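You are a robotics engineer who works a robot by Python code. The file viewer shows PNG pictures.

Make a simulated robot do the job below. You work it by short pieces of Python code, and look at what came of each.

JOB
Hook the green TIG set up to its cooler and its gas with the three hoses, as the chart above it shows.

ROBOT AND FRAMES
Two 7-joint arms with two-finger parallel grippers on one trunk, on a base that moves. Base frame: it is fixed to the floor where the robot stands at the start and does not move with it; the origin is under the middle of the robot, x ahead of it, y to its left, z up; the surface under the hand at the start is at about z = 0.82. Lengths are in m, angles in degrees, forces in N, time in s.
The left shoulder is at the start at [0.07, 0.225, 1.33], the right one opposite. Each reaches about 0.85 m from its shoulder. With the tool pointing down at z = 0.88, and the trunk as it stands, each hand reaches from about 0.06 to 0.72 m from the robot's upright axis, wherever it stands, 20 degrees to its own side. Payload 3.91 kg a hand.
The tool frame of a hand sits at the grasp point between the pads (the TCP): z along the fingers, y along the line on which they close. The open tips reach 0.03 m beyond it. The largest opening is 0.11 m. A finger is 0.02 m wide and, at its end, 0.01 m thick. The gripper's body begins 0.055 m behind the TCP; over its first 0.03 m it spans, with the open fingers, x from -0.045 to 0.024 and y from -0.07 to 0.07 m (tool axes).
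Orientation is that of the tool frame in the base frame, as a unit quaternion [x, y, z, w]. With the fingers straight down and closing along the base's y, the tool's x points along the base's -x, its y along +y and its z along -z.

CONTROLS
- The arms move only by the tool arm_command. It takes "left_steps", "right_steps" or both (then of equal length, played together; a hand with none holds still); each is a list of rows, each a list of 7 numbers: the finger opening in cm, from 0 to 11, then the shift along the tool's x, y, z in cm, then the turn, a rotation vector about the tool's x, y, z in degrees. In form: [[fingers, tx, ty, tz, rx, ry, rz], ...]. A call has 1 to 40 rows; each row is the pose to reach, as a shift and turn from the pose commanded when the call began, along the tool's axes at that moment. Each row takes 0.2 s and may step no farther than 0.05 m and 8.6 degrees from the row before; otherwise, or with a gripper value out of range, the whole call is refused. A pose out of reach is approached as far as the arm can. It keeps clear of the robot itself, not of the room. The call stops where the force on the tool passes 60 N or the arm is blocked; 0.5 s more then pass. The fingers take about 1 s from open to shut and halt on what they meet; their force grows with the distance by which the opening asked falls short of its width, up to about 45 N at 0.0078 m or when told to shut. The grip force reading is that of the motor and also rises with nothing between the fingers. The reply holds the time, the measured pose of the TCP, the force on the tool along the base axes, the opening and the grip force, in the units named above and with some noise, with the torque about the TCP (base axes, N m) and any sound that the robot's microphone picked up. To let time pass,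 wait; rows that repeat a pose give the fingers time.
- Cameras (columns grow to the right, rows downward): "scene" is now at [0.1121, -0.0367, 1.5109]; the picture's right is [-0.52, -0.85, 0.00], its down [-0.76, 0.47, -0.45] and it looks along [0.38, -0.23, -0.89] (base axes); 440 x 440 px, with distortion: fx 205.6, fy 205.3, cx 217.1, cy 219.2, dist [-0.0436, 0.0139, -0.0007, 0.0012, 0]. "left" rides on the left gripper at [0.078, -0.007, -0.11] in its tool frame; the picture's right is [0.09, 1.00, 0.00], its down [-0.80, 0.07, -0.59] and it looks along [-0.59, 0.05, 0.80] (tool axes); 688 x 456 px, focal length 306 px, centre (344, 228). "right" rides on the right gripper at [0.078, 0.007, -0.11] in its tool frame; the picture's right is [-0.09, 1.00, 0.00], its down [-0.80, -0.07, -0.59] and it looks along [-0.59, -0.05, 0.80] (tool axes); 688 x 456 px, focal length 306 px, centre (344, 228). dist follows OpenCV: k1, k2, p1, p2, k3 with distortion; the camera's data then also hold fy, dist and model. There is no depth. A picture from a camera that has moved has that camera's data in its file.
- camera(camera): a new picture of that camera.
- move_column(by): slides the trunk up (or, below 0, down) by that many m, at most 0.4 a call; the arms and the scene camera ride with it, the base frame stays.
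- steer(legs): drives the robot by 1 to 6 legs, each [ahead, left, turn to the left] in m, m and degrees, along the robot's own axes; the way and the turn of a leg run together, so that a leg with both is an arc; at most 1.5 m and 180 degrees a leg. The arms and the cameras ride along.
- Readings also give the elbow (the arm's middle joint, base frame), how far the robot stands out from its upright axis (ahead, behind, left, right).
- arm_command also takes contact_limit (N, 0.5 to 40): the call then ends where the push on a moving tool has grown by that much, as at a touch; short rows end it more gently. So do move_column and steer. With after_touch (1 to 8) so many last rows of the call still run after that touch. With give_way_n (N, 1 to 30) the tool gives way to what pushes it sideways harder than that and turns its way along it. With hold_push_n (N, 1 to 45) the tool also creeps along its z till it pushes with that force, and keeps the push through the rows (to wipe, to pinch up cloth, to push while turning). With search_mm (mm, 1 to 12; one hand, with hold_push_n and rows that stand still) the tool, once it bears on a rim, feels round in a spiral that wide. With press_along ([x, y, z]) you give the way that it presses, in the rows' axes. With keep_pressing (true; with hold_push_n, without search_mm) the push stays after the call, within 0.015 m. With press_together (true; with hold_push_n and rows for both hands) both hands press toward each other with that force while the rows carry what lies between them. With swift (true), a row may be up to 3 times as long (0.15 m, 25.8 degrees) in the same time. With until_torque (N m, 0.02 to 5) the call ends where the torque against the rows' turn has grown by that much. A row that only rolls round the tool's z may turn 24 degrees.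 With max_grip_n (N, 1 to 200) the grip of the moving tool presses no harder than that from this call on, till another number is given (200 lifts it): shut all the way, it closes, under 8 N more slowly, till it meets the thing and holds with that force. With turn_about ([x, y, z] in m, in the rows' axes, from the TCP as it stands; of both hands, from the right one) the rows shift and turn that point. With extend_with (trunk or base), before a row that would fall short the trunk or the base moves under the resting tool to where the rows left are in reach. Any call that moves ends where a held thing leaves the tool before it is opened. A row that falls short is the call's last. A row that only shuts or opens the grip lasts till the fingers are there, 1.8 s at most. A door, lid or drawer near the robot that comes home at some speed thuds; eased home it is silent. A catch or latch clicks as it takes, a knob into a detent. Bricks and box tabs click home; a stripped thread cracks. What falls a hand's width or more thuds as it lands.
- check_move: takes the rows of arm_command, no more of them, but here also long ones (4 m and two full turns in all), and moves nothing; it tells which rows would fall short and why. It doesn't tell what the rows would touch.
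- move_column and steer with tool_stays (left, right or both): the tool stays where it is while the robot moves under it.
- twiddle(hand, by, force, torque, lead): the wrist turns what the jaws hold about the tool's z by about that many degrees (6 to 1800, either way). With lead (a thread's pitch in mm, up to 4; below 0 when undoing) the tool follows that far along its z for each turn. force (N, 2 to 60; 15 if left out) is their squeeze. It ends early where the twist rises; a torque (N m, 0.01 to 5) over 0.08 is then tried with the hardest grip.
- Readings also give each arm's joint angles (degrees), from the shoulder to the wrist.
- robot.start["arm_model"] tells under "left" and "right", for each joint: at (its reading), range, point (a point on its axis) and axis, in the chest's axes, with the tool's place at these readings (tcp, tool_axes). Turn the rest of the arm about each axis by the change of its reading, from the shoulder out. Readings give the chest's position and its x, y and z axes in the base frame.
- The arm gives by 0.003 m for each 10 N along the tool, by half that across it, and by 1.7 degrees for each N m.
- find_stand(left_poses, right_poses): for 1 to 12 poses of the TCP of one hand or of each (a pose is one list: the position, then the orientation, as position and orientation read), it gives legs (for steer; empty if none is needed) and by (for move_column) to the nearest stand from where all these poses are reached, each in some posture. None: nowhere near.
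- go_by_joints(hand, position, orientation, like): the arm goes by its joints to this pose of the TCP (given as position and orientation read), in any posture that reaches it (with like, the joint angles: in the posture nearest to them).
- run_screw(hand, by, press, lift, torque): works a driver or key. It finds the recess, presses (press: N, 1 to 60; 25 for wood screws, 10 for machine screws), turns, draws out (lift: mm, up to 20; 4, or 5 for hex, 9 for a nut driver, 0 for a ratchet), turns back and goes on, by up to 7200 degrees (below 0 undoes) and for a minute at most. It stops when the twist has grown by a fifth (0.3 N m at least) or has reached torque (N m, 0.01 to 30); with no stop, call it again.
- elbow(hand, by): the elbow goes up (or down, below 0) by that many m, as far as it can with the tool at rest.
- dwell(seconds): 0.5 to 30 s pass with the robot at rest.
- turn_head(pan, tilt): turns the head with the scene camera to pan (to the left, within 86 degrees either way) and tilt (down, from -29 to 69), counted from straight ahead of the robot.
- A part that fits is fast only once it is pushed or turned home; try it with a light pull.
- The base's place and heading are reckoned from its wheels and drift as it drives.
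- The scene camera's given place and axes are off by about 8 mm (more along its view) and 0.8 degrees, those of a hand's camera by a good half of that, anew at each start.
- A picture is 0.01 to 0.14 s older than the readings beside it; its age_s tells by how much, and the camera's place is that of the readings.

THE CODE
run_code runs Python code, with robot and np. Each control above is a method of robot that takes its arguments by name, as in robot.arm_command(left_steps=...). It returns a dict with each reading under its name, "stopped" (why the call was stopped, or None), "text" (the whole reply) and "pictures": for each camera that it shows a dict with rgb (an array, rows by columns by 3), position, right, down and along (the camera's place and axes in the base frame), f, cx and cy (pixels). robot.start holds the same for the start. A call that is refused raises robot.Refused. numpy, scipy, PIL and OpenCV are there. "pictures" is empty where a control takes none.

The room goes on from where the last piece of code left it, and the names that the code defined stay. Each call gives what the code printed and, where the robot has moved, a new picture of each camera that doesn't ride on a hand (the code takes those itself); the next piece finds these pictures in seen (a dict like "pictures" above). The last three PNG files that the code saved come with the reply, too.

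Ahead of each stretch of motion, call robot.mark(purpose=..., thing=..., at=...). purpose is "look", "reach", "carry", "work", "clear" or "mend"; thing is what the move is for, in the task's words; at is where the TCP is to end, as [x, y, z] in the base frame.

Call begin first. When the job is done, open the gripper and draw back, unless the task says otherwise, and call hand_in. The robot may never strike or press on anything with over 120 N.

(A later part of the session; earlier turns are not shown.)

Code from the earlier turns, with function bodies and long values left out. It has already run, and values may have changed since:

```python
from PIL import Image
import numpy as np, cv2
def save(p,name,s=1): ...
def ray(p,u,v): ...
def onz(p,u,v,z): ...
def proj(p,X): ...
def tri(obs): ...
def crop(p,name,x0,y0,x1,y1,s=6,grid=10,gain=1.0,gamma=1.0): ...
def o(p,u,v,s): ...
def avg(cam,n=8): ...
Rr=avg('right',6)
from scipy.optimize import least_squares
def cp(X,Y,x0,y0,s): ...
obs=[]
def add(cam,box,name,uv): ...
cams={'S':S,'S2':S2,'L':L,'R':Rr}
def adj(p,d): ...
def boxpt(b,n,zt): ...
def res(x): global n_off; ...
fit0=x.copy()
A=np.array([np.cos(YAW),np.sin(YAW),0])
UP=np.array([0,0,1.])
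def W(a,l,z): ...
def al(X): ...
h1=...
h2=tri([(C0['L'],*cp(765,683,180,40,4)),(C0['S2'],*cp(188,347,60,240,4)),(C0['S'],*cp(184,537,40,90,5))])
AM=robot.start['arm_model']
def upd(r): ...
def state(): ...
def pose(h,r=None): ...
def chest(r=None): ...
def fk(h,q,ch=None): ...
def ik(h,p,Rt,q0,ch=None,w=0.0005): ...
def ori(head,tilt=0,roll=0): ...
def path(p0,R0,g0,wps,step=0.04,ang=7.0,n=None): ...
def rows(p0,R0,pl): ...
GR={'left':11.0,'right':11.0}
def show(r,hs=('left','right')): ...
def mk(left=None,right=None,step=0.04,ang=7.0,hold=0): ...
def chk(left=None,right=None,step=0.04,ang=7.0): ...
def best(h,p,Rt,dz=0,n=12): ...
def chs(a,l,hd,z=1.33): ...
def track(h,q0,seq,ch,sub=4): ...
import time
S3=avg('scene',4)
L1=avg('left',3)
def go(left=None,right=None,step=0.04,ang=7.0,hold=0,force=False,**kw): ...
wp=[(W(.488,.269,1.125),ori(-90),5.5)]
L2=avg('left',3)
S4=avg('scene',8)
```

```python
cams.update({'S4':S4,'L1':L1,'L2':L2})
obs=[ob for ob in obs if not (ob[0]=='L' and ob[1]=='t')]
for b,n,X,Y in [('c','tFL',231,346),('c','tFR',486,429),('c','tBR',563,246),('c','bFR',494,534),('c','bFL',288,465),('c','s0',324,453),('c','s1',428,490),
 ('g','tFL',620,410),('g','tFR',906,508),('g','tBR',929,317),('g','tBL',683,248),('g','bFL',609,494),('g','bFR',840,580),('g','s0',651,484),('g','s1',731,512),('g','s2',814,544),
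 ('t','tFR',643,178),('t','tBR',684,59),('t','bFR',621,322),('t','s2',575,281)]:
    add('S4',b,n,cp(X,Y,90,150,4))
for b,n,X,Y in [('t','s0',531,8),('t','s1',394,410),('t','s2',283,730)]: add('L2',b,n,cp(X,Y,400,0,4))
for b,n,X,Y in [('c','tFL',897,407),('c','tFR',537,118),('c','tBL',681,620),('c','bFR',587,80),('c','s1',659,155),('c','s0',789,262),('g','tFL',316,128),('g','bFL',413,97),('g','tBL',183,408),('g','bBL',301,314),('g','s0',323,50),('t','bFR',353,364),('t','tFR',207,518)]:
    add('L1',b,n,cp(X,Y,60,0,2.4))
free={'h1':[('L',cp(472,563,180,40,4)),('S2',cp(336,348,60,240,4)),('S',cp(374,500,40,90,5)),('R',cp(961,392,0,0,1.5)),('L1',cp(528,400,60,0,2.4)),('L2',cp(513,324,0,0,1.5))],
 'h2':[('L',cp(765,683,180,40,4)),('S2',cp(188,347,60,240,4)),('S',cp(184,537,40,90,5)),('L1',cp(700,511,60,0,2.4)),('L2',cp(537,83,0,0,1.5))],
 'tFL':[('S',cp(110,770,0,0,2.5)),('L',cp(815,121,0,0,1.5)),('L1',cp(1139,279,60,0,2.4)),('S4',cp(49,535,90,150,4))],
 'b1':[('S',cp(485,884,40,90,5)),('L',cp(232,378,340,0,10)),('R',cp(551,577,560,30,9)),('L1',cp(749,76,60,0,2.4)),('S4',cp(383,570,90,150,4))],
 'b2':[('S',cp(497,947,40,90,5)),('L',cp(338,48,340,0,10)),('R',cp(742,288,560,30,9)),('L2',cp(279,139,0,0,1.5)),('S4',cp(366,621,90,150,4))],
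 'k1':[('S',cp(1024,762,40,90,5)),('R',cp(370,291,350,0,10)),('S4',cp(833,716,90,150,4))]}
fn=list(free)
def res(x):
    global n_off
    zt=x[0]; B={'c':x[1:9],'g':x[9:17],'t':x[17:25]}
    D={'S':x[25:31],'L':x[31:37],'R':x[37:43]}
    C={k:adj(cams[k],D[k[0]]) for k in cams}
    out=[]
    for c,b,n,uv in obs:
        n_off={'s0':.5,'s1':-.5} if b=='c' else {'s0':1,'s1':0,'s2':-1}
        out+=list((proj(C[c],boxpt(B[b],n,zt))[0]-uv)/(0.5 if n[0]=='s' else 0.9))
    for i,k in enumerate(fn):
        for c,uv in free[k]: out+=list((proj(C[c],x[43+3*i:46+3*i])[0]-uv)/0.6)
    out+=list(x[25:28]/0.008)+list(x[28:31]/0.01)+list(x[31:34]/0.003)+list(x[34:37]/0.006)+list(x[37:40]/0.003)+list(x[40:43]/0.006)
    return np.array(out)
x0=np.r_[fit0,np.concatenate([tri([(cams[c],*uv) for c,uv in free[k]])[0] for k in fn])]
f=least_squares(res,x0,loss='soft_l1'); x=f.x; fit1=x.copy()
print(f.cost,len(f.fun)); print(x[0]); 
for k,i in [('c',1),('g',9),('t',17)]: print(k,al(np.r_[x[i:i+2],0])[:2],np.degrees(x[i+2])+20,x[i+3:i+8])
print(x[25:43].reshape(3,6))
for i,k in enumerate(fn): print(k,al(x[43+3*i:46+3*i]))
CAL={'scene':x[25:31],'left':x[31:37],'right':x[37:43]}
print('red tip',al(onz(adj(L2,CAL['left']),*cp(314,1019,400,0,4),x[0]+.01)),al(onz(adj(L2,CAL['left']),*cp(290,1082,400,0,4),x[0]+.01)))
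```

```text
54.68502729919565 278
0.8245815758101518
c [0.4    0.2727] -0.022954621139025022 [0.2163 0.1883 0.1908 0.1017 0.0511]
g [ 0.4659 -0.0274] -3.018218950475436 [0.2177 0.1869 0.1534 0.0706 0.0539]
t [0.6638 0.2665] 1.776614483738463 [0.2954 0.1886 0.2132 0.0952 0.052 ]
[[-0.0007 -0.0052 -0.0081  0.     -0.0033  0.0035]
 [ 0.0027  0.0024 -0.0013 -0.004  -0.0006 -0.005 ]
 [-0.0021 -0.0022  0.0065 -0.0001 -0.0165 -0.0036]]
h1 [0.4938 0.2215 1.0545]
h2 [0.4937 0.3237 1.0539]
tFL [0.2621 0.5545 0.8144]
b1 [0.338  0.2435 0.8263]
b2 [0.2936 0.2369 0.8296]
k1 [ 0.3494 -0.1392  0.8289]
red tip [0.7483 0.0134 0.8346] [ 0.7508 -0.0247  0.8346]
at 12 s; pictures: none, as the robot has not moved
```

```python
def grip(h,g,n=1,**kw):
    r=upd(robot.arm_command(**{h+'_steps':[[g,0,0,0,0,0,0]]*n},**kw)); GR[h]=g; show(r,[h]); return r
r=go(left=[(W(.4938,.2726,1.055),ori(-90),4.0)],step=0.025)
r=grip('left',0)
robot.mark(purpose="carry",thing="cooler, which blocks the TIG set's sockets",at=list(W(.42,-.58,1.055)))
p,Rq=pose('left')
if r['left_opening']>0.005:
    r=go(left=[(p+[0,0,0.025],Rq,0)],step=0.006,contact_limit=38)
```

```text
t 13.6 stopped: None
left al [0.4918 0.2715 1.0555] x [-0.006  1.     0.002] z [-0.006  0.002 -1.   ] F(al) [-0.8 -0.5  0. ] T [0. 0. 0.] open 0.0449 grip 0.1 
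   q [111.2, 12.6, -126.7, 79.1, -62.4, 26.0, 46.4] elbow [0.2365 0.38   1.4274]
TEXT: ["left joints allow a turn about the tool's z of: [230.0, -130.0]"]
t 14.1 stopped: None
left al [0.4922 0.2737 1.0536] x [-0.001  1.    -0.001] z [ 0.004 -0.001 -1.   ] F(al) [-0.8  0.2  0.7] T [-0.13 -0.07 -0.03] open 0.0134 grip 44.9 
   q [111.2, 13.1, -126.6, 79.6, -62.0, 25.5, 46.6] elbow [0.2305 0.3802 1.424 ]
TEXT: ["left joints allow a turn about the tool's z of: [230.0, -130.0]"]
t 15.8 stopped: stopped in row 6 (left hand): the force on the tool changed by as much as was asked; the commanded pose now lies on the row's line, as far along as the tool got
left al [0.4919 0.2735 1.0597] x [-0.001  1.    -0.001] z [ 0.004 -0.001 -1.   ] F(al) [-2.1  1.1 -5.2] T [ 0.07 -0.12 -0.02] open 0.0134 grip 44.8 
   q [111.5, 13.5, -125.9, 80.0, -62.8, 25.3, 46.3] elbow [0.2334 0.3817 1.4259]
TEXT: ["left joints allow a turn about the tool's z of: [230.0, -130.0]", "stopped in row 6 (left hand): the force on the tool changed by as much as was asked; the commanded pose now lies on the row's line, as far along as the tool got"]
at 16 s; pictures: scene
```

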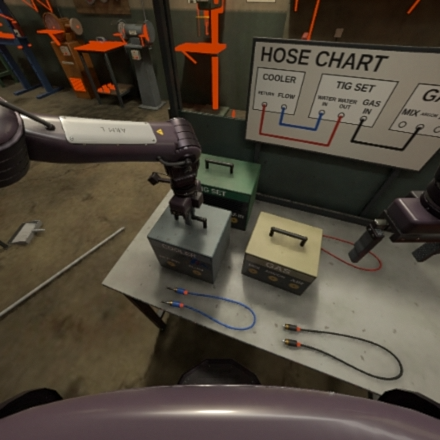

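```python
S5=avg('scene',8); L3=avg('left',3)
crop(S5,'a.png',130,170,270,310,7,gamma=0.7)
d=dict(S5); d['rgb']=np.clip(128+3*(S5['rgb']-S4['rgb']),0,255)
crop(d,'b.png',130,170,270,310,7)
im=L3['rgb'].astype(np.uint8).copy(); c=adj(L3,CAL['left'])
im=cv2.resize(im,None,fx=1.5,fy=1.5,interpolation=cv2.INTER_CUBIC)
for X in [fit1[43:46],fit1[46:49]]+[boxpt(fit1[1:9],n,fit1[0]) for n in ['tFL','tBL','tFR','tBR']]:
    u,v=(proj(c,X)[0]+.5)*1.5-.5; cv2.drawMarker(im,(int(u),int(v)),(255,0,0),0,14,1)
Image.fromarray(im).save('c.png')
print(state()['text'])
```

```text
clock: 15.8
left_position: [0.5558, 0.0888, 1.0597]
left_orientation: [0.819, 0.574, 0.001, 0.002]
left_wrist_force: [-1.6, 1.7, -5.2]
left_wrist_torque: [0.02, -0.14, -0.02]
left_opening: 0.0134
left_grip_force: 44.8
left_joint angles: [111.5, 13.5, -125.9, 80.0, -62.8, 25.3, 46.3]
left_elbow: [0.3499, 0.2788, 1.4259]
right_position: [0.3227, -0.3044, 1.2366]
right_orientation: [0.0, 1.0, 0.001, -0.001]
right_wrist_force: [0.2, 1.1, -0.7]
right_wrist_torque: [-0.02, -0.02, -0.01]
right_opening: 0.1101
right_grip_force: 0.1
right_joint angles: [10.1, 131.1, 13.6, 135.1, -72.2, 44.5, 143.9]
right_elbow: [0.0523, -0.4461, 1.5285]
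left joints allow a turn about the tool's z of: [230.0, -130.0]
trunk travel left (down, up): [-0.824, 0.116]
robot x, y, heading: [-0.0024, -0.0019, -0.1]
stands out: [0.617, 0.265, 0.357, 0.529]
chest position: [0.0059, -0.0006, 1.3281]
chest axes: [[1.0, 0.0002, -0.0041], [-0.0002, 1.0, 0.0008], [0.0041, -0.0008, 1.0]]
head pan, tilt: [-0.1, 49.9]
stopped in row 6 (left hand): the force on the tool changed by as much as was asked; the commanded pose now lies on the row's line, as far along as the tool got
at 16 s; pictures: a.png, b.png, c.png
```

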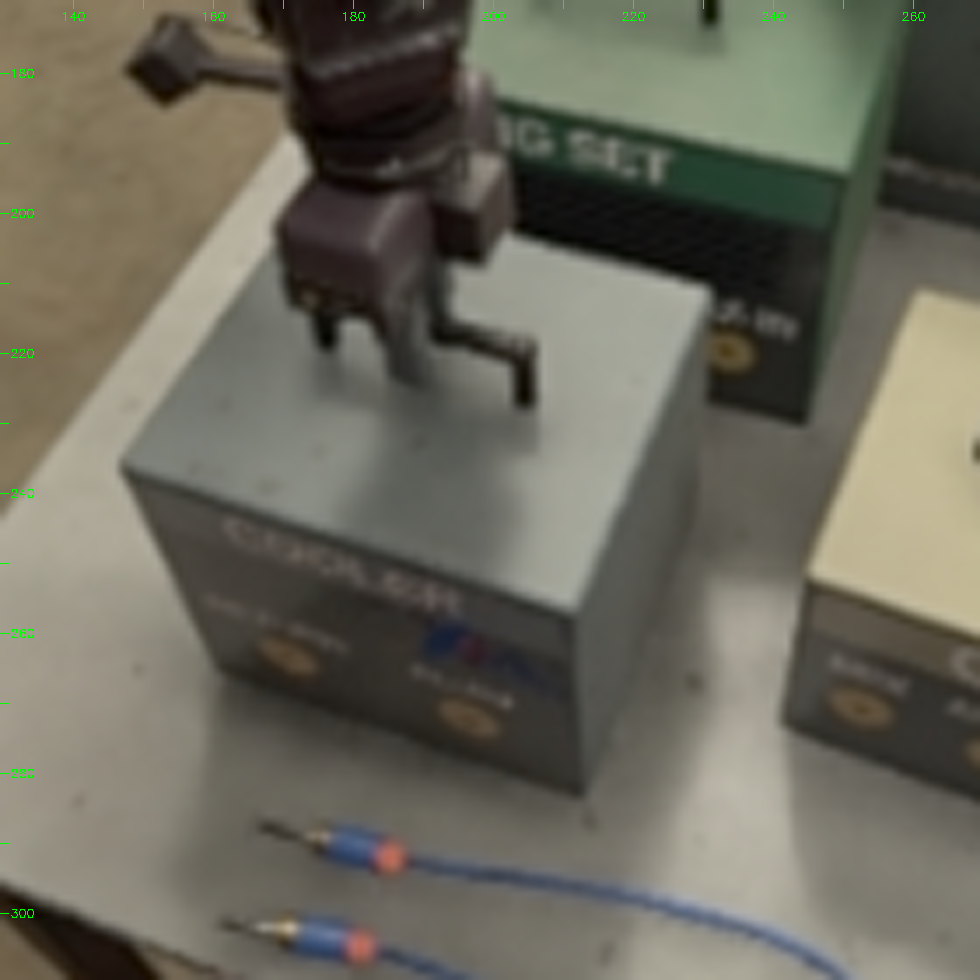

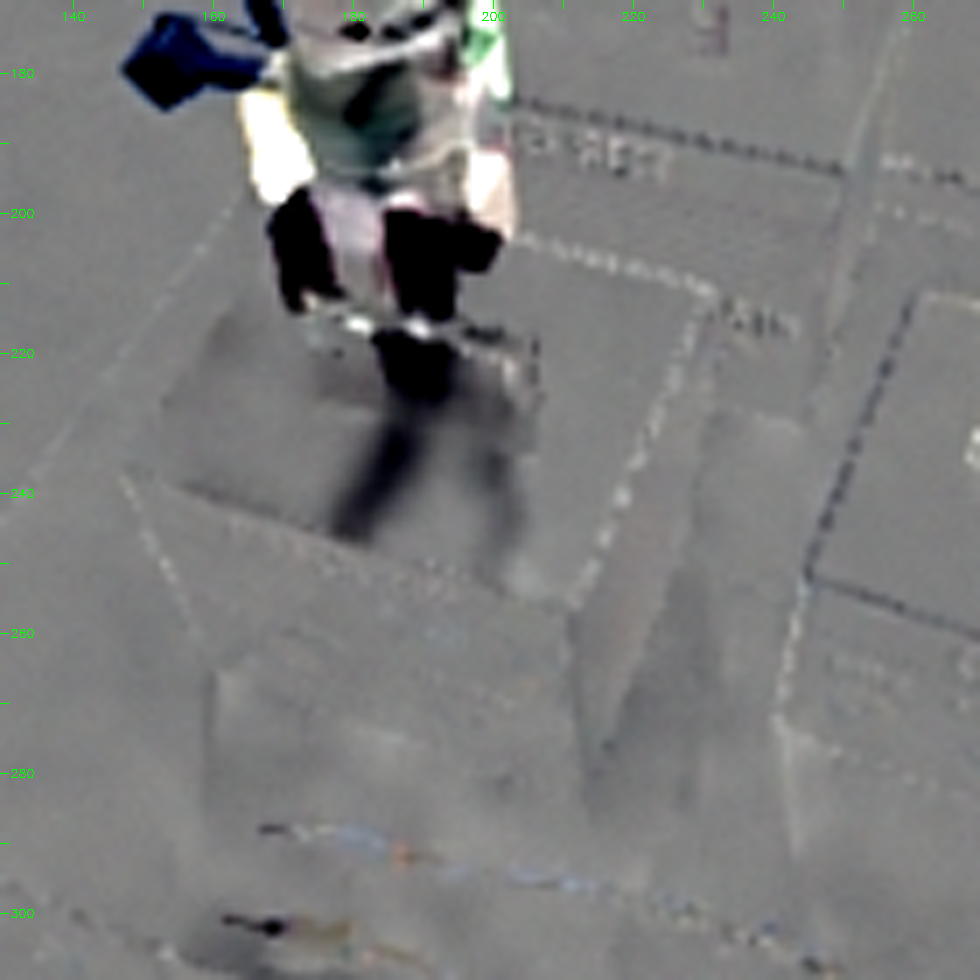

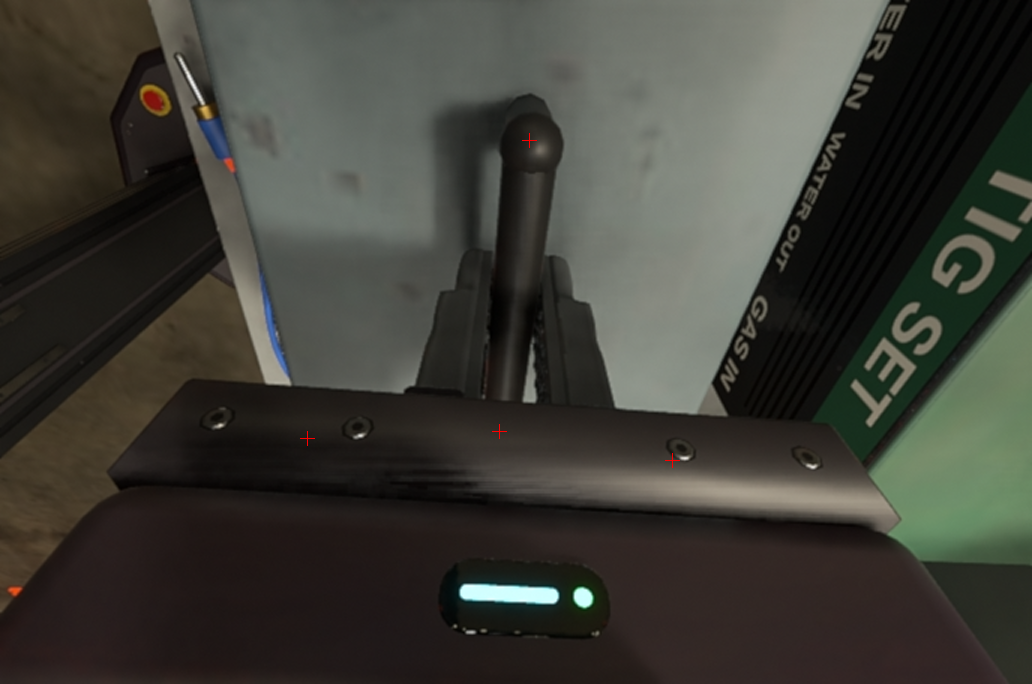

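```python
robot.mark(purpose="work",thing="cooler: try to slide it away from the TIG set's sockets",at=list(W(.47,.2735,1.06)))
p,Rq=pose('left')
r=go(left=[(p-0.022*A,Rq,0)],step=0.004,contact_limit=36)
L4=avg('left',3)
d=dict(L4); d['rgb']=np.clip(128+2*(L4['rgb']-L3['rgb']),0,255)
save(L4,'a.png',1.5); save(d,'b.png',1.5)
```

```text
t 17.9 stopped: None
left al [0.4857 0.273  1.0618] x [-0.001  1.     0.002] z [ 0.028  0.002 -1.   ] F(al) [34.3  2.3 -3.4] T [ 0.05 -0.2  -0.05] open 0.0134 grip 45.5 
   q [113.1, 17.2, -124.5, 86.3, -62.5, 21.9, 48.6] elbow [0.2236 0.3958 1.4343]
TEXT: ["left joints allow a turn about the tool's z of: [230.0, -130.0]"]
at 18 s; pictures: scene, a.png, b.png
```

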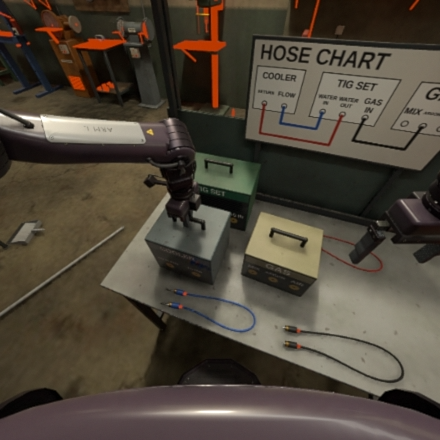

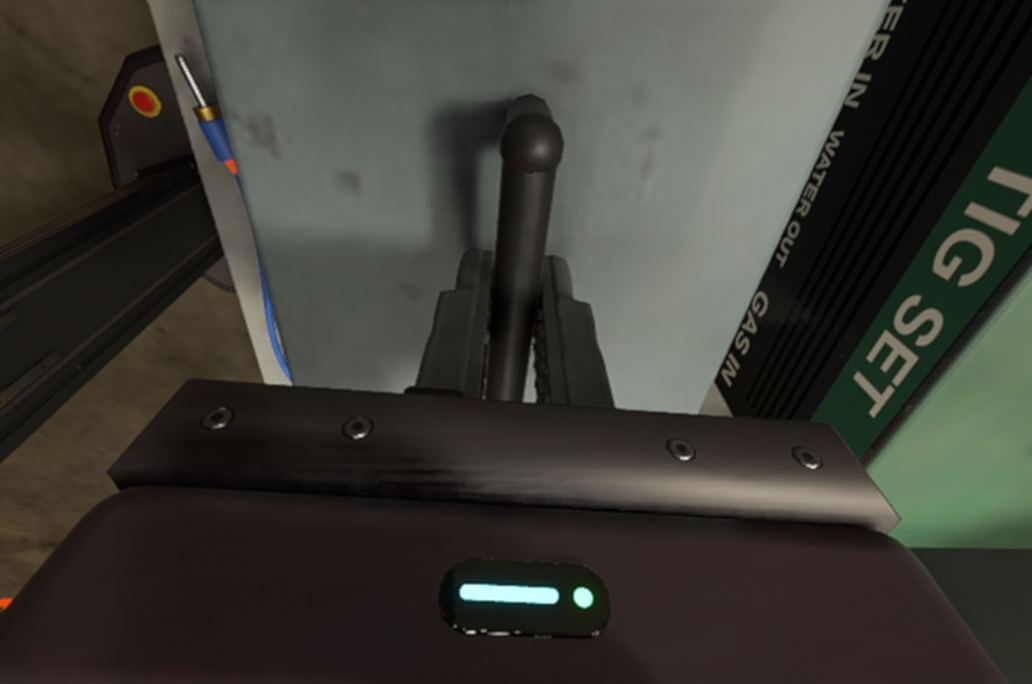

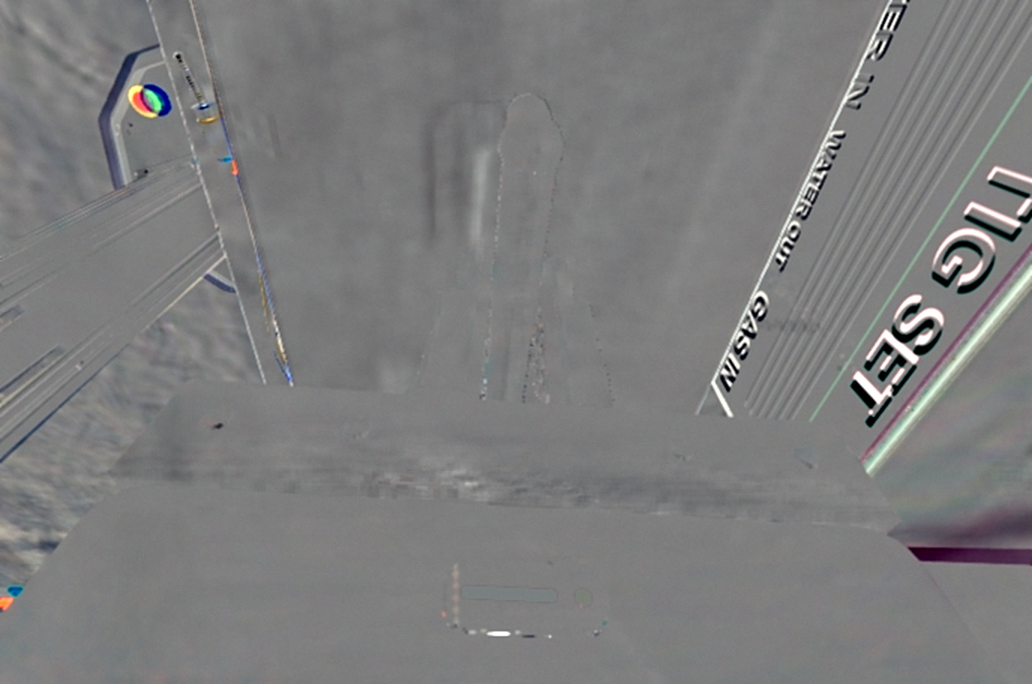

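```python
robot.mark(purpose="clear",thing="cooler handle",at=list(W(.49,.2735,1.12)))
p,Rq=pose('left')
r=go(left=[(p+0.021*A-0.001*UP,Rq,0)],step=0.007)
r=grip('left',3.5)
c=adj(S4,CAL['scene'])
blue4=[(383,570),(430,578),(500,588),(570,605),(625,628),(652,655),(659,680),(648,704),(620,716),(580,716),(530,699),(470,664),(410,635),(366,621)]
pts=np.array([al(onz(c,*cp(u,v,90,150,4),0.826)) for u,v in blue4]);print(pts, np.linalg.norm(np.diff(pts,axis=0),axis=1).sum())
wp=[(W(.48,.27,1.115),ori(-88),3.5),(W(.35,.13,1.11),ori(-45),3.5),(W(.322,-.005,.93),ori(0),3.5)]
chk(left=wp+[(W(.322,-.005,.85),ori(0),3.5)])
# camera housing, from the scene picture with the known tool pose
o_,Rq=W(.4902,.2691,1.1245),ori(-90)
for X,Y in [(211,38),(233,65),(256,40),(237,6)]:
    oo,d=ray(c,*cp(X,Y,90,150,4))
    for aa in (0.465,0.505):
        Xp=oo+d*(aa-oo@A)/(d@A); print((X,Y),aa,Rq.inv().apply(Xp-o_))
```

```text
t 19.3 stopped: None
left al [0.4925 0.2737 1.0594] x [-0.001  1.    -0.001] z [ 0.009 -0.001 -1.   ] F(al) [ 5.  -1.9 -5.4] T [ 0.01 -0.22  0.  ] open 0.0134 grip 44.2 
   q [111.4, 14.1, -125.3, 80.5, -63.0, 24.6, 46.2] elbow [0.2294 0.3833 1.4276]
TEXT: ["left joints allow a turn about the tool's z of: [230.0, -130.0]"]
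t 21.1 stopped: None
left al [0.4937 0.2719 1.0594] x [-0.001  1.    -0.   ] z [ 0.007 -0.    -1.   ] F(al) [ 0.1 -0.5 -0.8] T [ 0.   -0.01  0.  ] open 0.0348 grip 0.1 
   q [111.1, 13.6, -125.4, 79.6, -63.2, 25.0, 45.9] elbow [0.2335 0.3817 1.4247]
TEXT: ["left joints allow a turn about the tool's z of: [230.0, -130.0]"]
[[ 0.3372  0.2435  0.826 ]
 [ 0.3448  0.2019  0.826 ]
 [ 0.3574  0.1416  0.826 ]
 [ 0.3639  0.0805  0.826 ]
 [ 0.3611  0.0315  0.826 ]
 [ 0.3475  0.005   0.826 ]
 [ 0.3306 -0.0049  0.826 ]
 [ 0.3101 -0.0009  0.826 ]
 [ 0.2942  0.0177  0.826 ]
 [ 0.2836  0.0473  0.826 ]
 [ 0.2821  0.0884  0.826 ]
 [ 0.2906  0.1431  0.826 ]
 [ 0.2949  0.1986  0.826 ]
 [ 0.2926  0.2382  0.826 ]] 0.5323869666946042
19 rows; every row is in reach
(211, 38) 0.465 [ 0.0889 -0.0252 -0.1342]
(211, 38) 0.505 [ 0.1262  0.0148 -0.1008]
(233, 65) 0.465 [ 0.0786 -0.0252 -0.1173]
(233, 65) 0.505 [ 0.1147  0.0148 -0.0819]
(256, 40) 0.465 [ 0.0562 -0.0252 -0.1398]
(256, 40) 0.505 [ 0.0896  0.0148 -0.1071]
(237, 6) 0.465 [ 0.0629 -0.0252 -0.1608]
(237, 6) 0.505 [ 0.0971  0.0148 -0.1305]
at 21 s; pictures: scene
```

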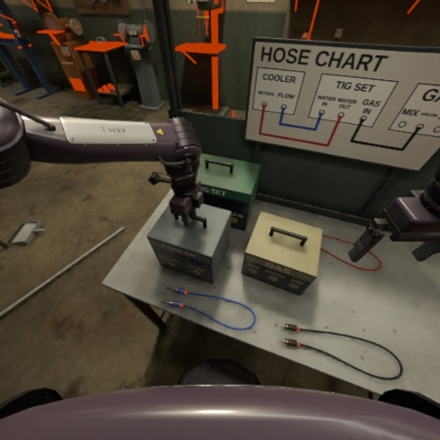

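```python
robot.mark(purpose="reach",thing="blue hose",at=list(W(.322,-.005,.851)))
r=go(left=wp)
L5=avg('left',3); c=adj(L5,CAL['left'])
crop(L5,'a.png',0,0,688,300,1.7,grid=20,gamma=0.8)
print(proj(c,[W(.322,-.005,.824)]))
```

```text
t 25.0 stopped: None
left al [ 0.3204 -0.0032  0.9302] x [-1.    -0.001  0.01 ] z [-0.01  0.   -1.  ] F(al) [0.7 0.2 0.6] T [-0.03 -0.04 -0.03] open 0.0348 grip 0.1 
   q [82.7, -10.5, -110.0, 92.0, -71.7, -7.4, 172.6] elbow [0.2836 0.2649 1.2866]
TEXT: ["left joints allow a turn about the tool's z of: [130.0, 0.0]"]
[[340.8727 136.1231]]
at 25 s; pictures: scene, a.png
```

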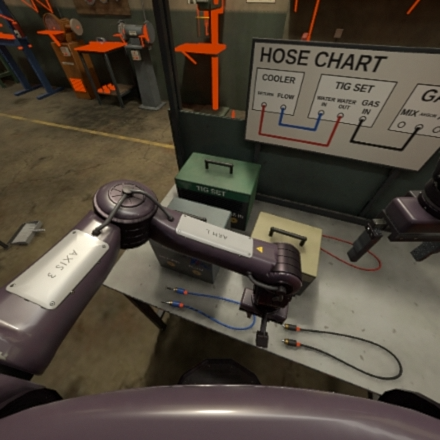

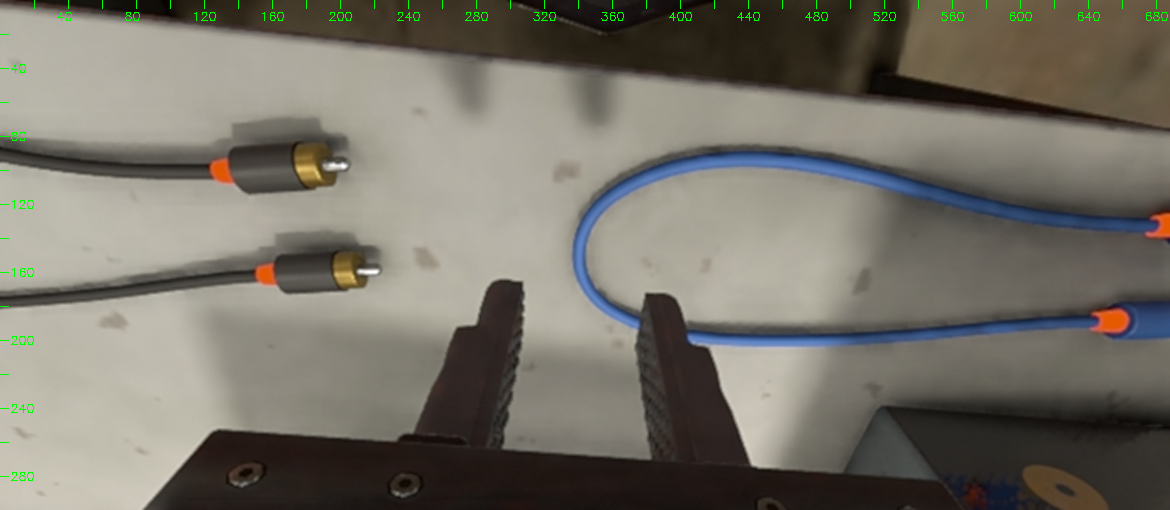

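```python
print(al(onz(c,341,148,.824)))
print('k1',tri([(c,*cp(266,274,0,0,1.7)),(adj(Rr,CAL['right']),*cp(370,291,350,0,10)),(adj(S4,CAL['scene']),*cp(833,716,90,150,4))]))
r=go(left=[(W(.326,-.004,.862),ori(-2),2.6)],step=0.025)
p,Rq=pose('left')
rw=[[2.6,0,0,0.3*i,0,0,0] for i in range(1,8)]+[[2.6,0,0,-0.12,0,0,0]]
r=upd(robot.arm_command(left_steps=rw,contact_limit=3,after_touch=1)); show(r,['left'])
```

```text
[ 0.331  -0.0041  0.824 ]
k1 (array([ 0.2804, -0.2503,  0.8325]), [0.0009, 0.0004, 0.0013])
t 26.5 stopped: None
left al [ 0.3259 -0.0064  0.8611] x [-1.     0.031 -0.002] z [ 0.002  0.002 -1.   ] F(al) [ 0.2 -0.3 -0.1] T [-0.    0.01  0.02] open 0.0267 grip 0.1 
   q [72.5, -11.8, -113.7, 81.5, -67.7, -14.3, 162.4] elbow [0.2709 0.2536 1.2353]
TEXT: ["left joints allow a turn about the tool's z of: [90.0, -20.0]"]
t 28.9 stopped: None
left al [ 0.3259 -0.0048  0.8735] x [-1.     0.031 -0.002] z [ 0.002  0.002 -1.   ] F(al) [-0.1 -0.7  0.9] T [ 0.03  0.01 -0.01] open 0.0267 grip 0.0 
   q [71.0, -10.0, -109.6, 82.8, -71.7, -16.9, 161.5] elbow [0.2727 0.263  1.2288]
TEXT: ["left joints allow a turn about the tool's z of: [120.0, -20.0]", 'a touch in row 6; it went on from row 8']
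at 29 s; pictures: scene
```

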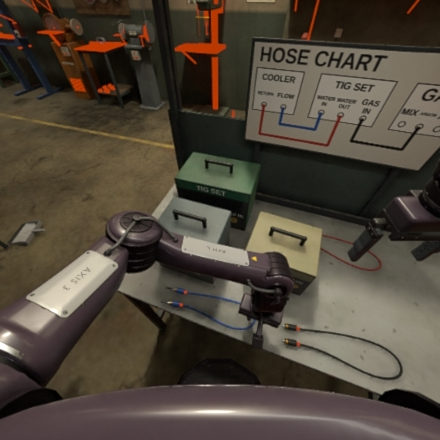

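```python
r=go(left=[(W(.326,-.004,.8518),ori(-2),2.6)],step=0.012)
r=grip('left',0,max_grip_n=25)
L6=avg('left',2); crop(L6,'a.png',0,0,688,300,1.7,grid=20,gamma=0.8)
```

```text
t 30.2 stopped: None
left al [ 0.3246 -0.0027  0.8505] x [-0.999  0.037 -0.   ] z [ 0.    -0.002 -1.   ] F(al) [ 0.8 -0.2  0.3] T [-0.01 -0.01  0.03] open 0.0267 grip 0.0 
   q [68.7, -10.1, -111.6, 80.0, -68.8, -17.8, 158.7] elbow [0.2666 0.2607 1.2166]
TEXT: ["left joints allow a turn about the tool's z of: [110.0, -20.0]"]
t 31.7 stopped: None
left al [ 0.3242 -0.003   0.8506] x [-0.999  0.039 -0.005] z [ 0.005 -0.003 -1.   ] F(al) [ 0.9 -0.4  2.9] T [0.02 0.05 0.01] open 0.0051 grip 28.4 
   q [68.7, -10.0, -111.6, 80.3, -68.7, -18.1, 158.8] elbow [0.2638 0.2582 1.2163]
TEXT: ["left joints allow a turn about the tool's z of: [110.0, -20.0]"]
at 32 s; pictures: scene, a.png
```

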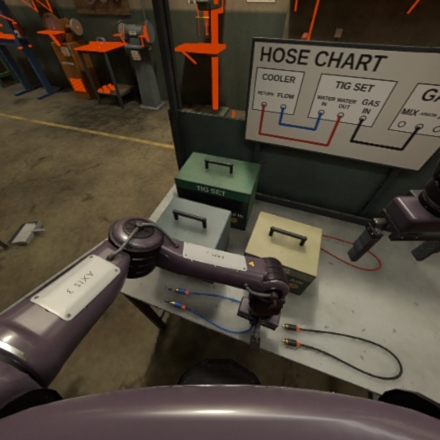

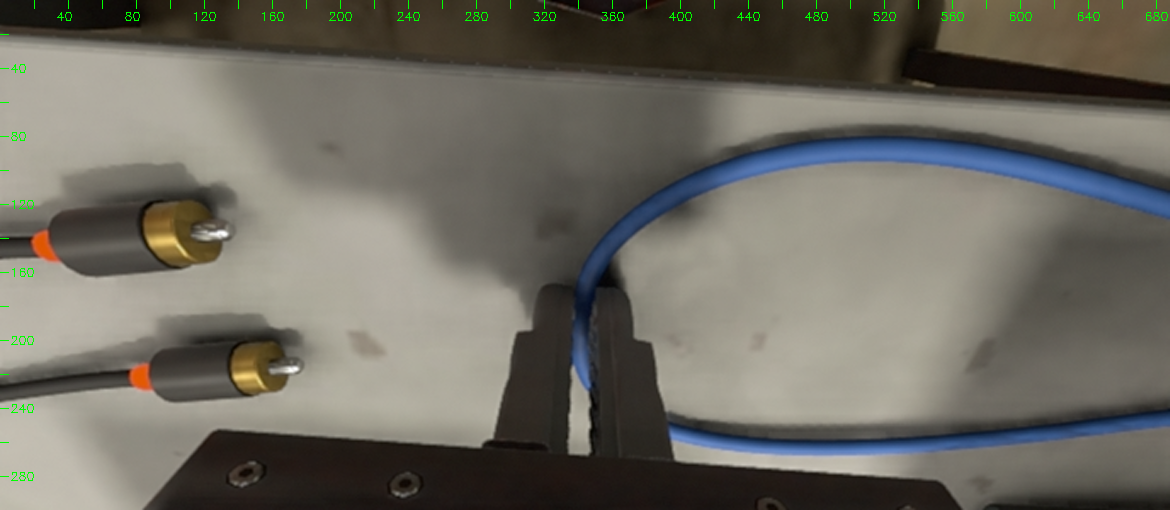

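```python
robot.mark(purpose="carry",thing="blue hose",at=list(W(.31,.47,.86)))
wp=[(W(.325,.02,.93),ori(-3),0),(W(.325,.09,1.04),ori(-8),0),(W(.325,.21,1.13),ori(-20),0),(W(.325,.28,1.215),ori(-35),0),(W(.335,.44,1.225),ori(-75),0),(W(.45,.47,1.225),ori(-90),0)]
wp2=[(W(.56,.47,1.215),ori(-90),0),(W(.55,.47,1.13),ori(-90),0),(W(.44,.47,1.0),ori(-90),0),(W(.31,.47,.86),ori(-90),0)]
chk(left=wp+wp2,step=0.045)
r=go(left=wp,step=0.024,ang=5)
S6=avg('scene',2); L6=avg('left',1); save(L6,'l.png',1.5); crop(S6,'a.png',60,120,280,340,4.5,gamma=0.8)
```

```text
39 rows; left hand would fall short: row 25, 26, 27, 28 (row 25: joint 3, 5 at its end (1 is at the shoulder); short by 0.014 m and 0.0 degrees; another posture of the arm reaches the last pose; with extend_with the robot looks for a place from which the rows are in reach)
t 39.2 stopped: None
left al [0.4489 0.4673 1.2242] x [-0.004  1.     0.002] z [-0.006  0.002 -1.   ] F(al) [ 0.2 -0.5 -0.6] T [-0.03 -0.    0.02] open 0.005 grip 27.1 
   q [134.4, 23.9, -145.5, 72.5, -71.6, 47.5, 16.4] elbow [0.1481 0.4094 1.5138]
TEXT: ["left joints allow a turn about the tool's z of: [190.0, -160.0]"]
at 40 s; pictures: scene, l.png, a.png
```

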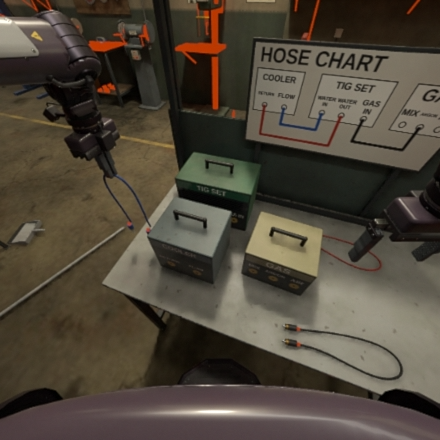

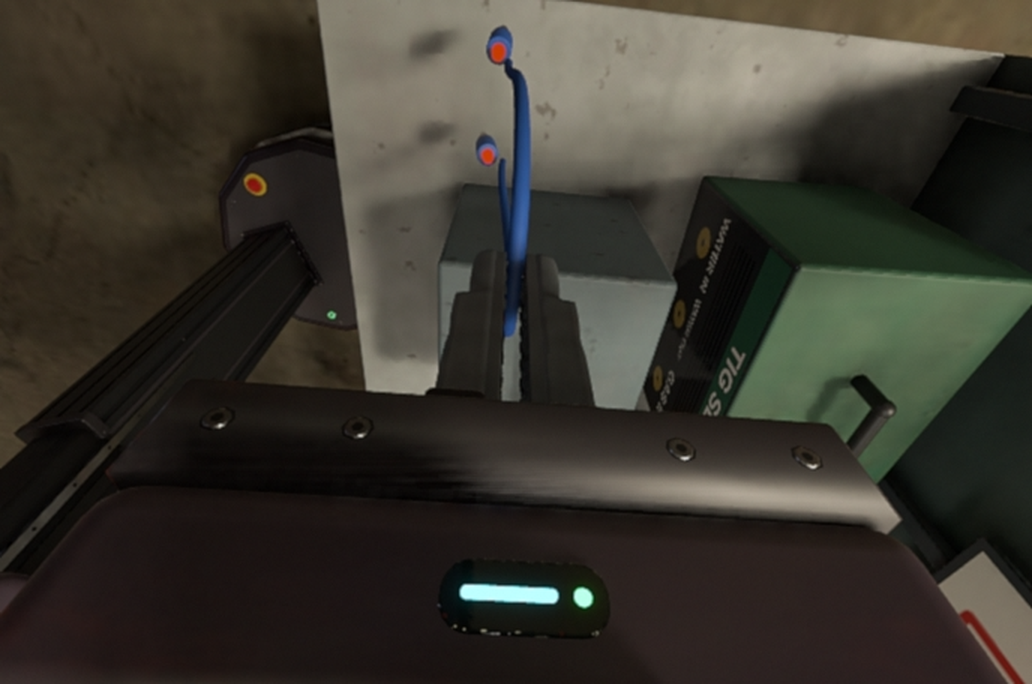

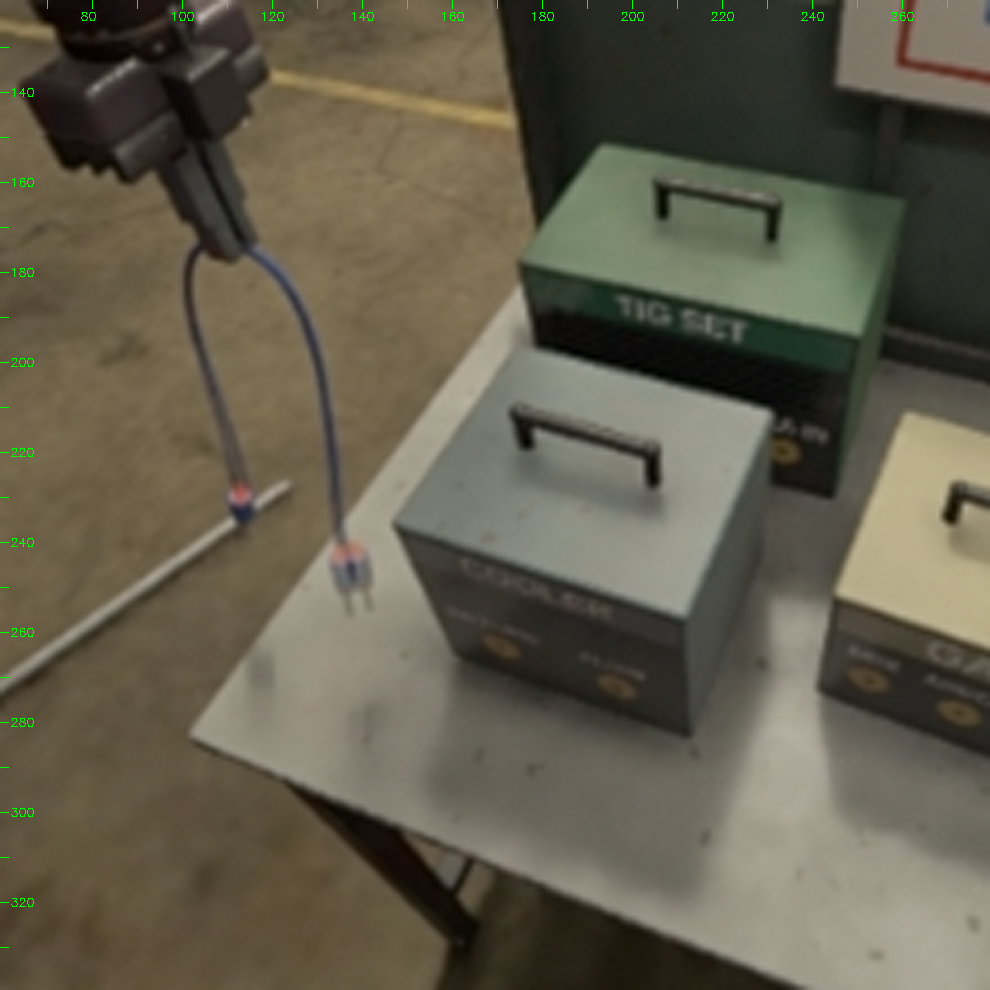

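```python
import itertools
S6=avg('scene',1); L6=avg('left',1)
crop(S6,'a.png',80,160,180,270,8,gamma=0.8); crop(L6,'b.png',290,0,400,130,7,gamma=0.8)
def marg(h,p,Rt,ch,seeds):
    rg=np.array(AM[h]['range']); bestm=-99;bq=None
    for q0 in seeds:
        def f(x):
            a,b,_=fk(h,x,ch); m=np.minimum(x-rg[:,0],rg[:,1]-x)
            return np.r_[(a-p)*100,(b*Rt.inv()).as_rotvec()*20,np.maximum(0,30-m)*0.004]
        s=least_squares(f,np.array(q0,float),bounds=(rg[:,0]+1,rg[:,1]-1),max_nfev=30,xtol=1e-3,ftol=1e-3)
        e=np.linalg.norm(s.fun[:6]); m=np.min(np.minimum(s.x-rg[:,0],rg[:,1]-s.x)) if e<0.1 else -e
        if m>bestm: bestm=m;bq=s.x
    return int(bestm),bq
T={'lay':('left',W(.60,.47,1.17),ori(-90)),'hook':('left',W(.6,.273,.965),ori(0,-6)),'hook2':('left',W(.44,.273,.965),ori(0,-6)),'bpick':('left',W(.57,.5,.853),ori(0,22)),'WIN':('left',W(.63,.362,.9),ori(0,22)),
 'rpick':('right',W(.75,-.055,.853),ori(90,22)),'rup':('right',W(.72,0,1.1),ori(70,22)),'WOUT':('right',W(.63,.267,.9),ori(0,22)),'kpick':('right',W(.345,-.125,.853),ori(100,22)),'GIN':('right',W(.63,.171,.9),ori(0,22)),'ARG':('right',W(.43,-.03,.9),ori(-3,22))}
print(list(T))
t0=time.time()
for st in [(0.08,.12,20,1.25),(0.08,.12,20,1.33),(0.08,.12,0,1.25),(0.1,.2,0,1.25),(0.1,.2,10,1.25),(0.1,.2,0,1.33),(0.08,.2,20,1.25),(0.1,.05,20,1.3),(0.1,.1,10,1.3)]:
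    ch=chs(*st); print(st,[marg(h,p,Rt,ch,[[90,10,-100,70,-50,0,100 if Rt.apply([1,0,0])@A<-.5 else 40]])[0] for h,p,Rt in T.values()])
print(time.time()-t0)
```

```text
['lay', 'hook', 'hook2', 'bpick', 'WIN', 'rpick', 'rup', 'WOUT', 'kpick', 'GIN', 'ARG']
(0.08, 0.12, 20, 1.25) [3, 11, 9, 38, 29, 30, 16, 3, 8, 1, -1]
(0.08, 0.12, 20, 1.33) [12, 9, 13, 40, 33, 35, 23, 17, 21, 12, 9]
(0.08, 0.12, 0, 1.25) [1, 16, 1, 33, 29, 13, 26, 7, 15, 7, 0]
(0.1, 0.2, 0, 1.25) [4, 12, -2, 33, 23, 20, 23, 6, 19, 13, 3]
(0.1, 0.2, 10, 1.25) [10, 16, 0, 35, 25, 29, 18, 3, 17, 6, 0]
(0.1, 0.2, 0, 1.33) [7, 16, 0, 29, 30, 1, 27, 18, 31, 22, 14]
(0.08, 0.2, 20, 1.25) [11, 0, 3, 33, 26, 29, 9, 1, 17, 6, -1]
(0.1, 0.05, 20, 1.3) [9, 18, 18, 40, 33, 35, 24, 13, 10, 1, -1]
(0.1, 0.1, 10, 1.3) [8, 19, 7, 37, 32, 30, 27, 15, 15, 6, 0]
13.183125972747803
at 44 s; pictures: a.png, b.png
```

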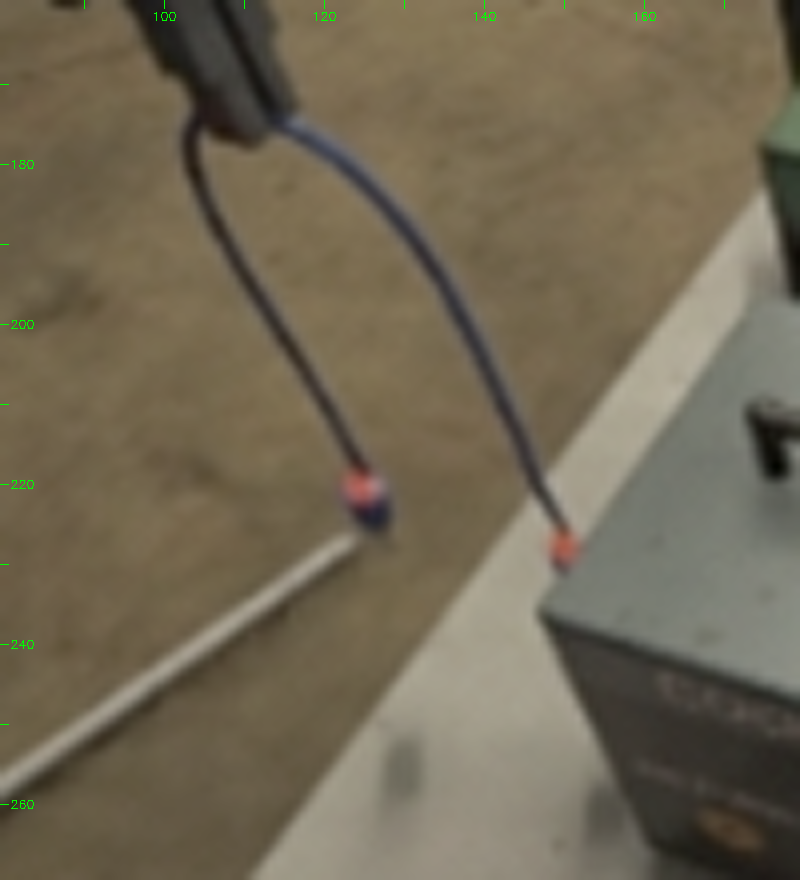

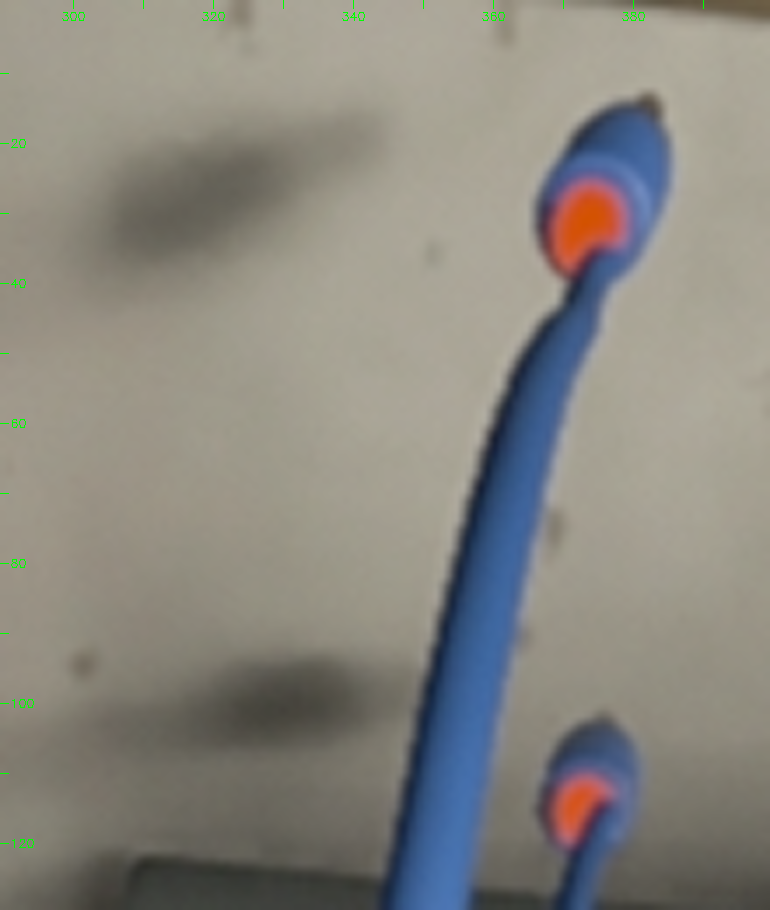

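```python
cs,cl=adj(S6,CAL['scene']),adj(L6,CAL['left'])
for a_,b_ in [((124.6,220.3),(373.5,31)),((150,228),(373,114.5))]:
    X,e=tri([(cs,*a_),(cl,*b_)]); print(al(X),e)
print('leg foot',al(onz(cs,*cp(463,945,60,120,4.5),0)))
for st in [(0.08,.12,7,1.33),(0.09,.12,9,1.33)]:
    ch=chs(*st); print(st,[marg(h,p,Rt,ch,[[90,10,-100,70,-50,0,100 if Rt.apply([1,0,0])@A<-.5 else 40]])[0] for h,p,Rt in T.values()])
def legto(a,l,hd):
    x,y,th=state()['robot x, y, heading']; d=W(a,l,0)[:2]-[x,y]; t=np.radians(th); dth=(hd-20)-th
    c_,s_=np.cos(t),np.sin(t); loc=np.array([c_*d[0]+s_*d[1],-s_*d[0]+c_*d[1]])
    ph=np.radians(dth)
    if abs(ph)>1e-3:   # arc: way and turn run together
        M=np.array([[np.sin(ph),-(1-np.cos(ph))],[1-np.cos(ph),np.sin(ph)]])/ph; loc=np.linalg.solve(M,loc)
    return [float(loc[0]),float(loc[1]),float(dth)]
leg=legto(0.085,0.115,8); print(leg)
r=upd(robot.steer(legs=[leg])); show(r); print(r['robot x, y, heading'],al(np.r_[r['robot x, y, heading'][:2],0]))
```

```text
[0.4679 0.5272 0.9641] [0.0081, 0.0081]
[0.4836 0.4371 0.9386] [0.0074, 0.0074]
leg foot [0.2872 0.5082 0.    ]
(0.08, 0.12, 7, 1.33) [9, 19, 8, 40, 35, 13, 28, 18, 24, 18, 16]
(0.09, 0.12, 9, 1.33) [10, 19, 8, 40, 35, 26, 28, 21, 22, 15, 13]
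[0.11250572431465258, 0.09341650683864415, -11.9]
t 50.0 stopped: None
left al [0.6235 0.4849 1.2226] x [0.21  0.978 0.002] z [-0.003  0.003 -1.   ] F(al) [ 0.4  0.1 -0.5] T [ 0.02 -0.02 -0.01] open 0.005 grip 27.5 
   q [134.6, 24.3, -145.4, 72.9, -71.4, 47.2, 16.2] elbow [0.3158 0.4937 1.513 ]
right al [ 0.447  -0.1372  1.2383] x [-0.99  -0.14   0.004] z [-0.004  0.001 -1.   ] F(al) [-0.3  0.2 -0.7] T [0.02 0.02 0.03] open 0.1101 grip 0.1 
   q [9.9, 131.2, 13.6, 135.0, -72.1, 44.4, 143.9] elbow [ 0.1989 -0.3182  1.5339]
[0.1208, 0.084, -12.0] [0.0848 0.1203 0.    ]
at 50 s; pictures: scene
```

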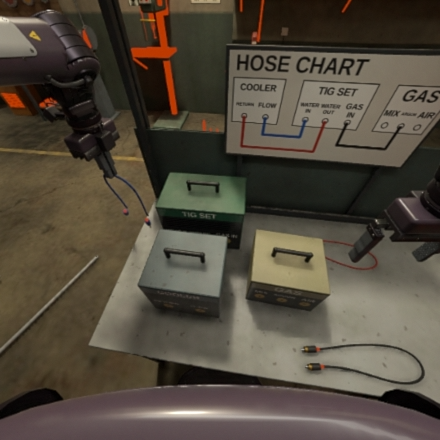

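```python
BX={'c':fit1[1:9].copy(),'g':fit1[9:17].copy(),'t':fit1[17:25].copy()}; ZT=fit1[0]
def bp(b,n):
    global n_off
    n_off={'s0':.5,'s1':-.5} if b=='c' else {'s0':1,'s1':0,'s2':-1}
    return boxpt(BX[b],n,ZT)
def cam(name,n=3):
    return adj(avg(name,n),CAL[name])
def overlay(p,name,x0,y0,x1,y1,s,pts=None,gamma=0.7,grid=10):
    crop(p,name,x0,y0,x1,y1,s,grid=grid,gamma=gamma); im=np.array(Image.open(name))
    if pts is None:
        pts=[bp(b,n) for b in 'cgt' for n in ['tFL','tFR','tBL','tBR','bFL','bFR','s0','s1']+([] if b=='c' else ['s2'])]
    for X in pts:
        if (X-p['position'])@p['along']<0.02: continue
        u,v=proj(p,X)[0]
        if x0<u<x1 and y0<v<y1: cv2.drawMarker(im,(int(round((u-x0+.5)*s-.5)),int(round((v-y0+.5)*s-.5))),(255,0,255),0,11,1)
    Image.fromarray(im).save(name)
S7=cam('scene',3); L7=cam('left',1)
overlay(S7,'a.png',80,150,350,370,4); overlay(L7,'b.png',100,0,688,300,2,grid=20)
```

```text
at 55 s; pictures: a.png, b.png
```

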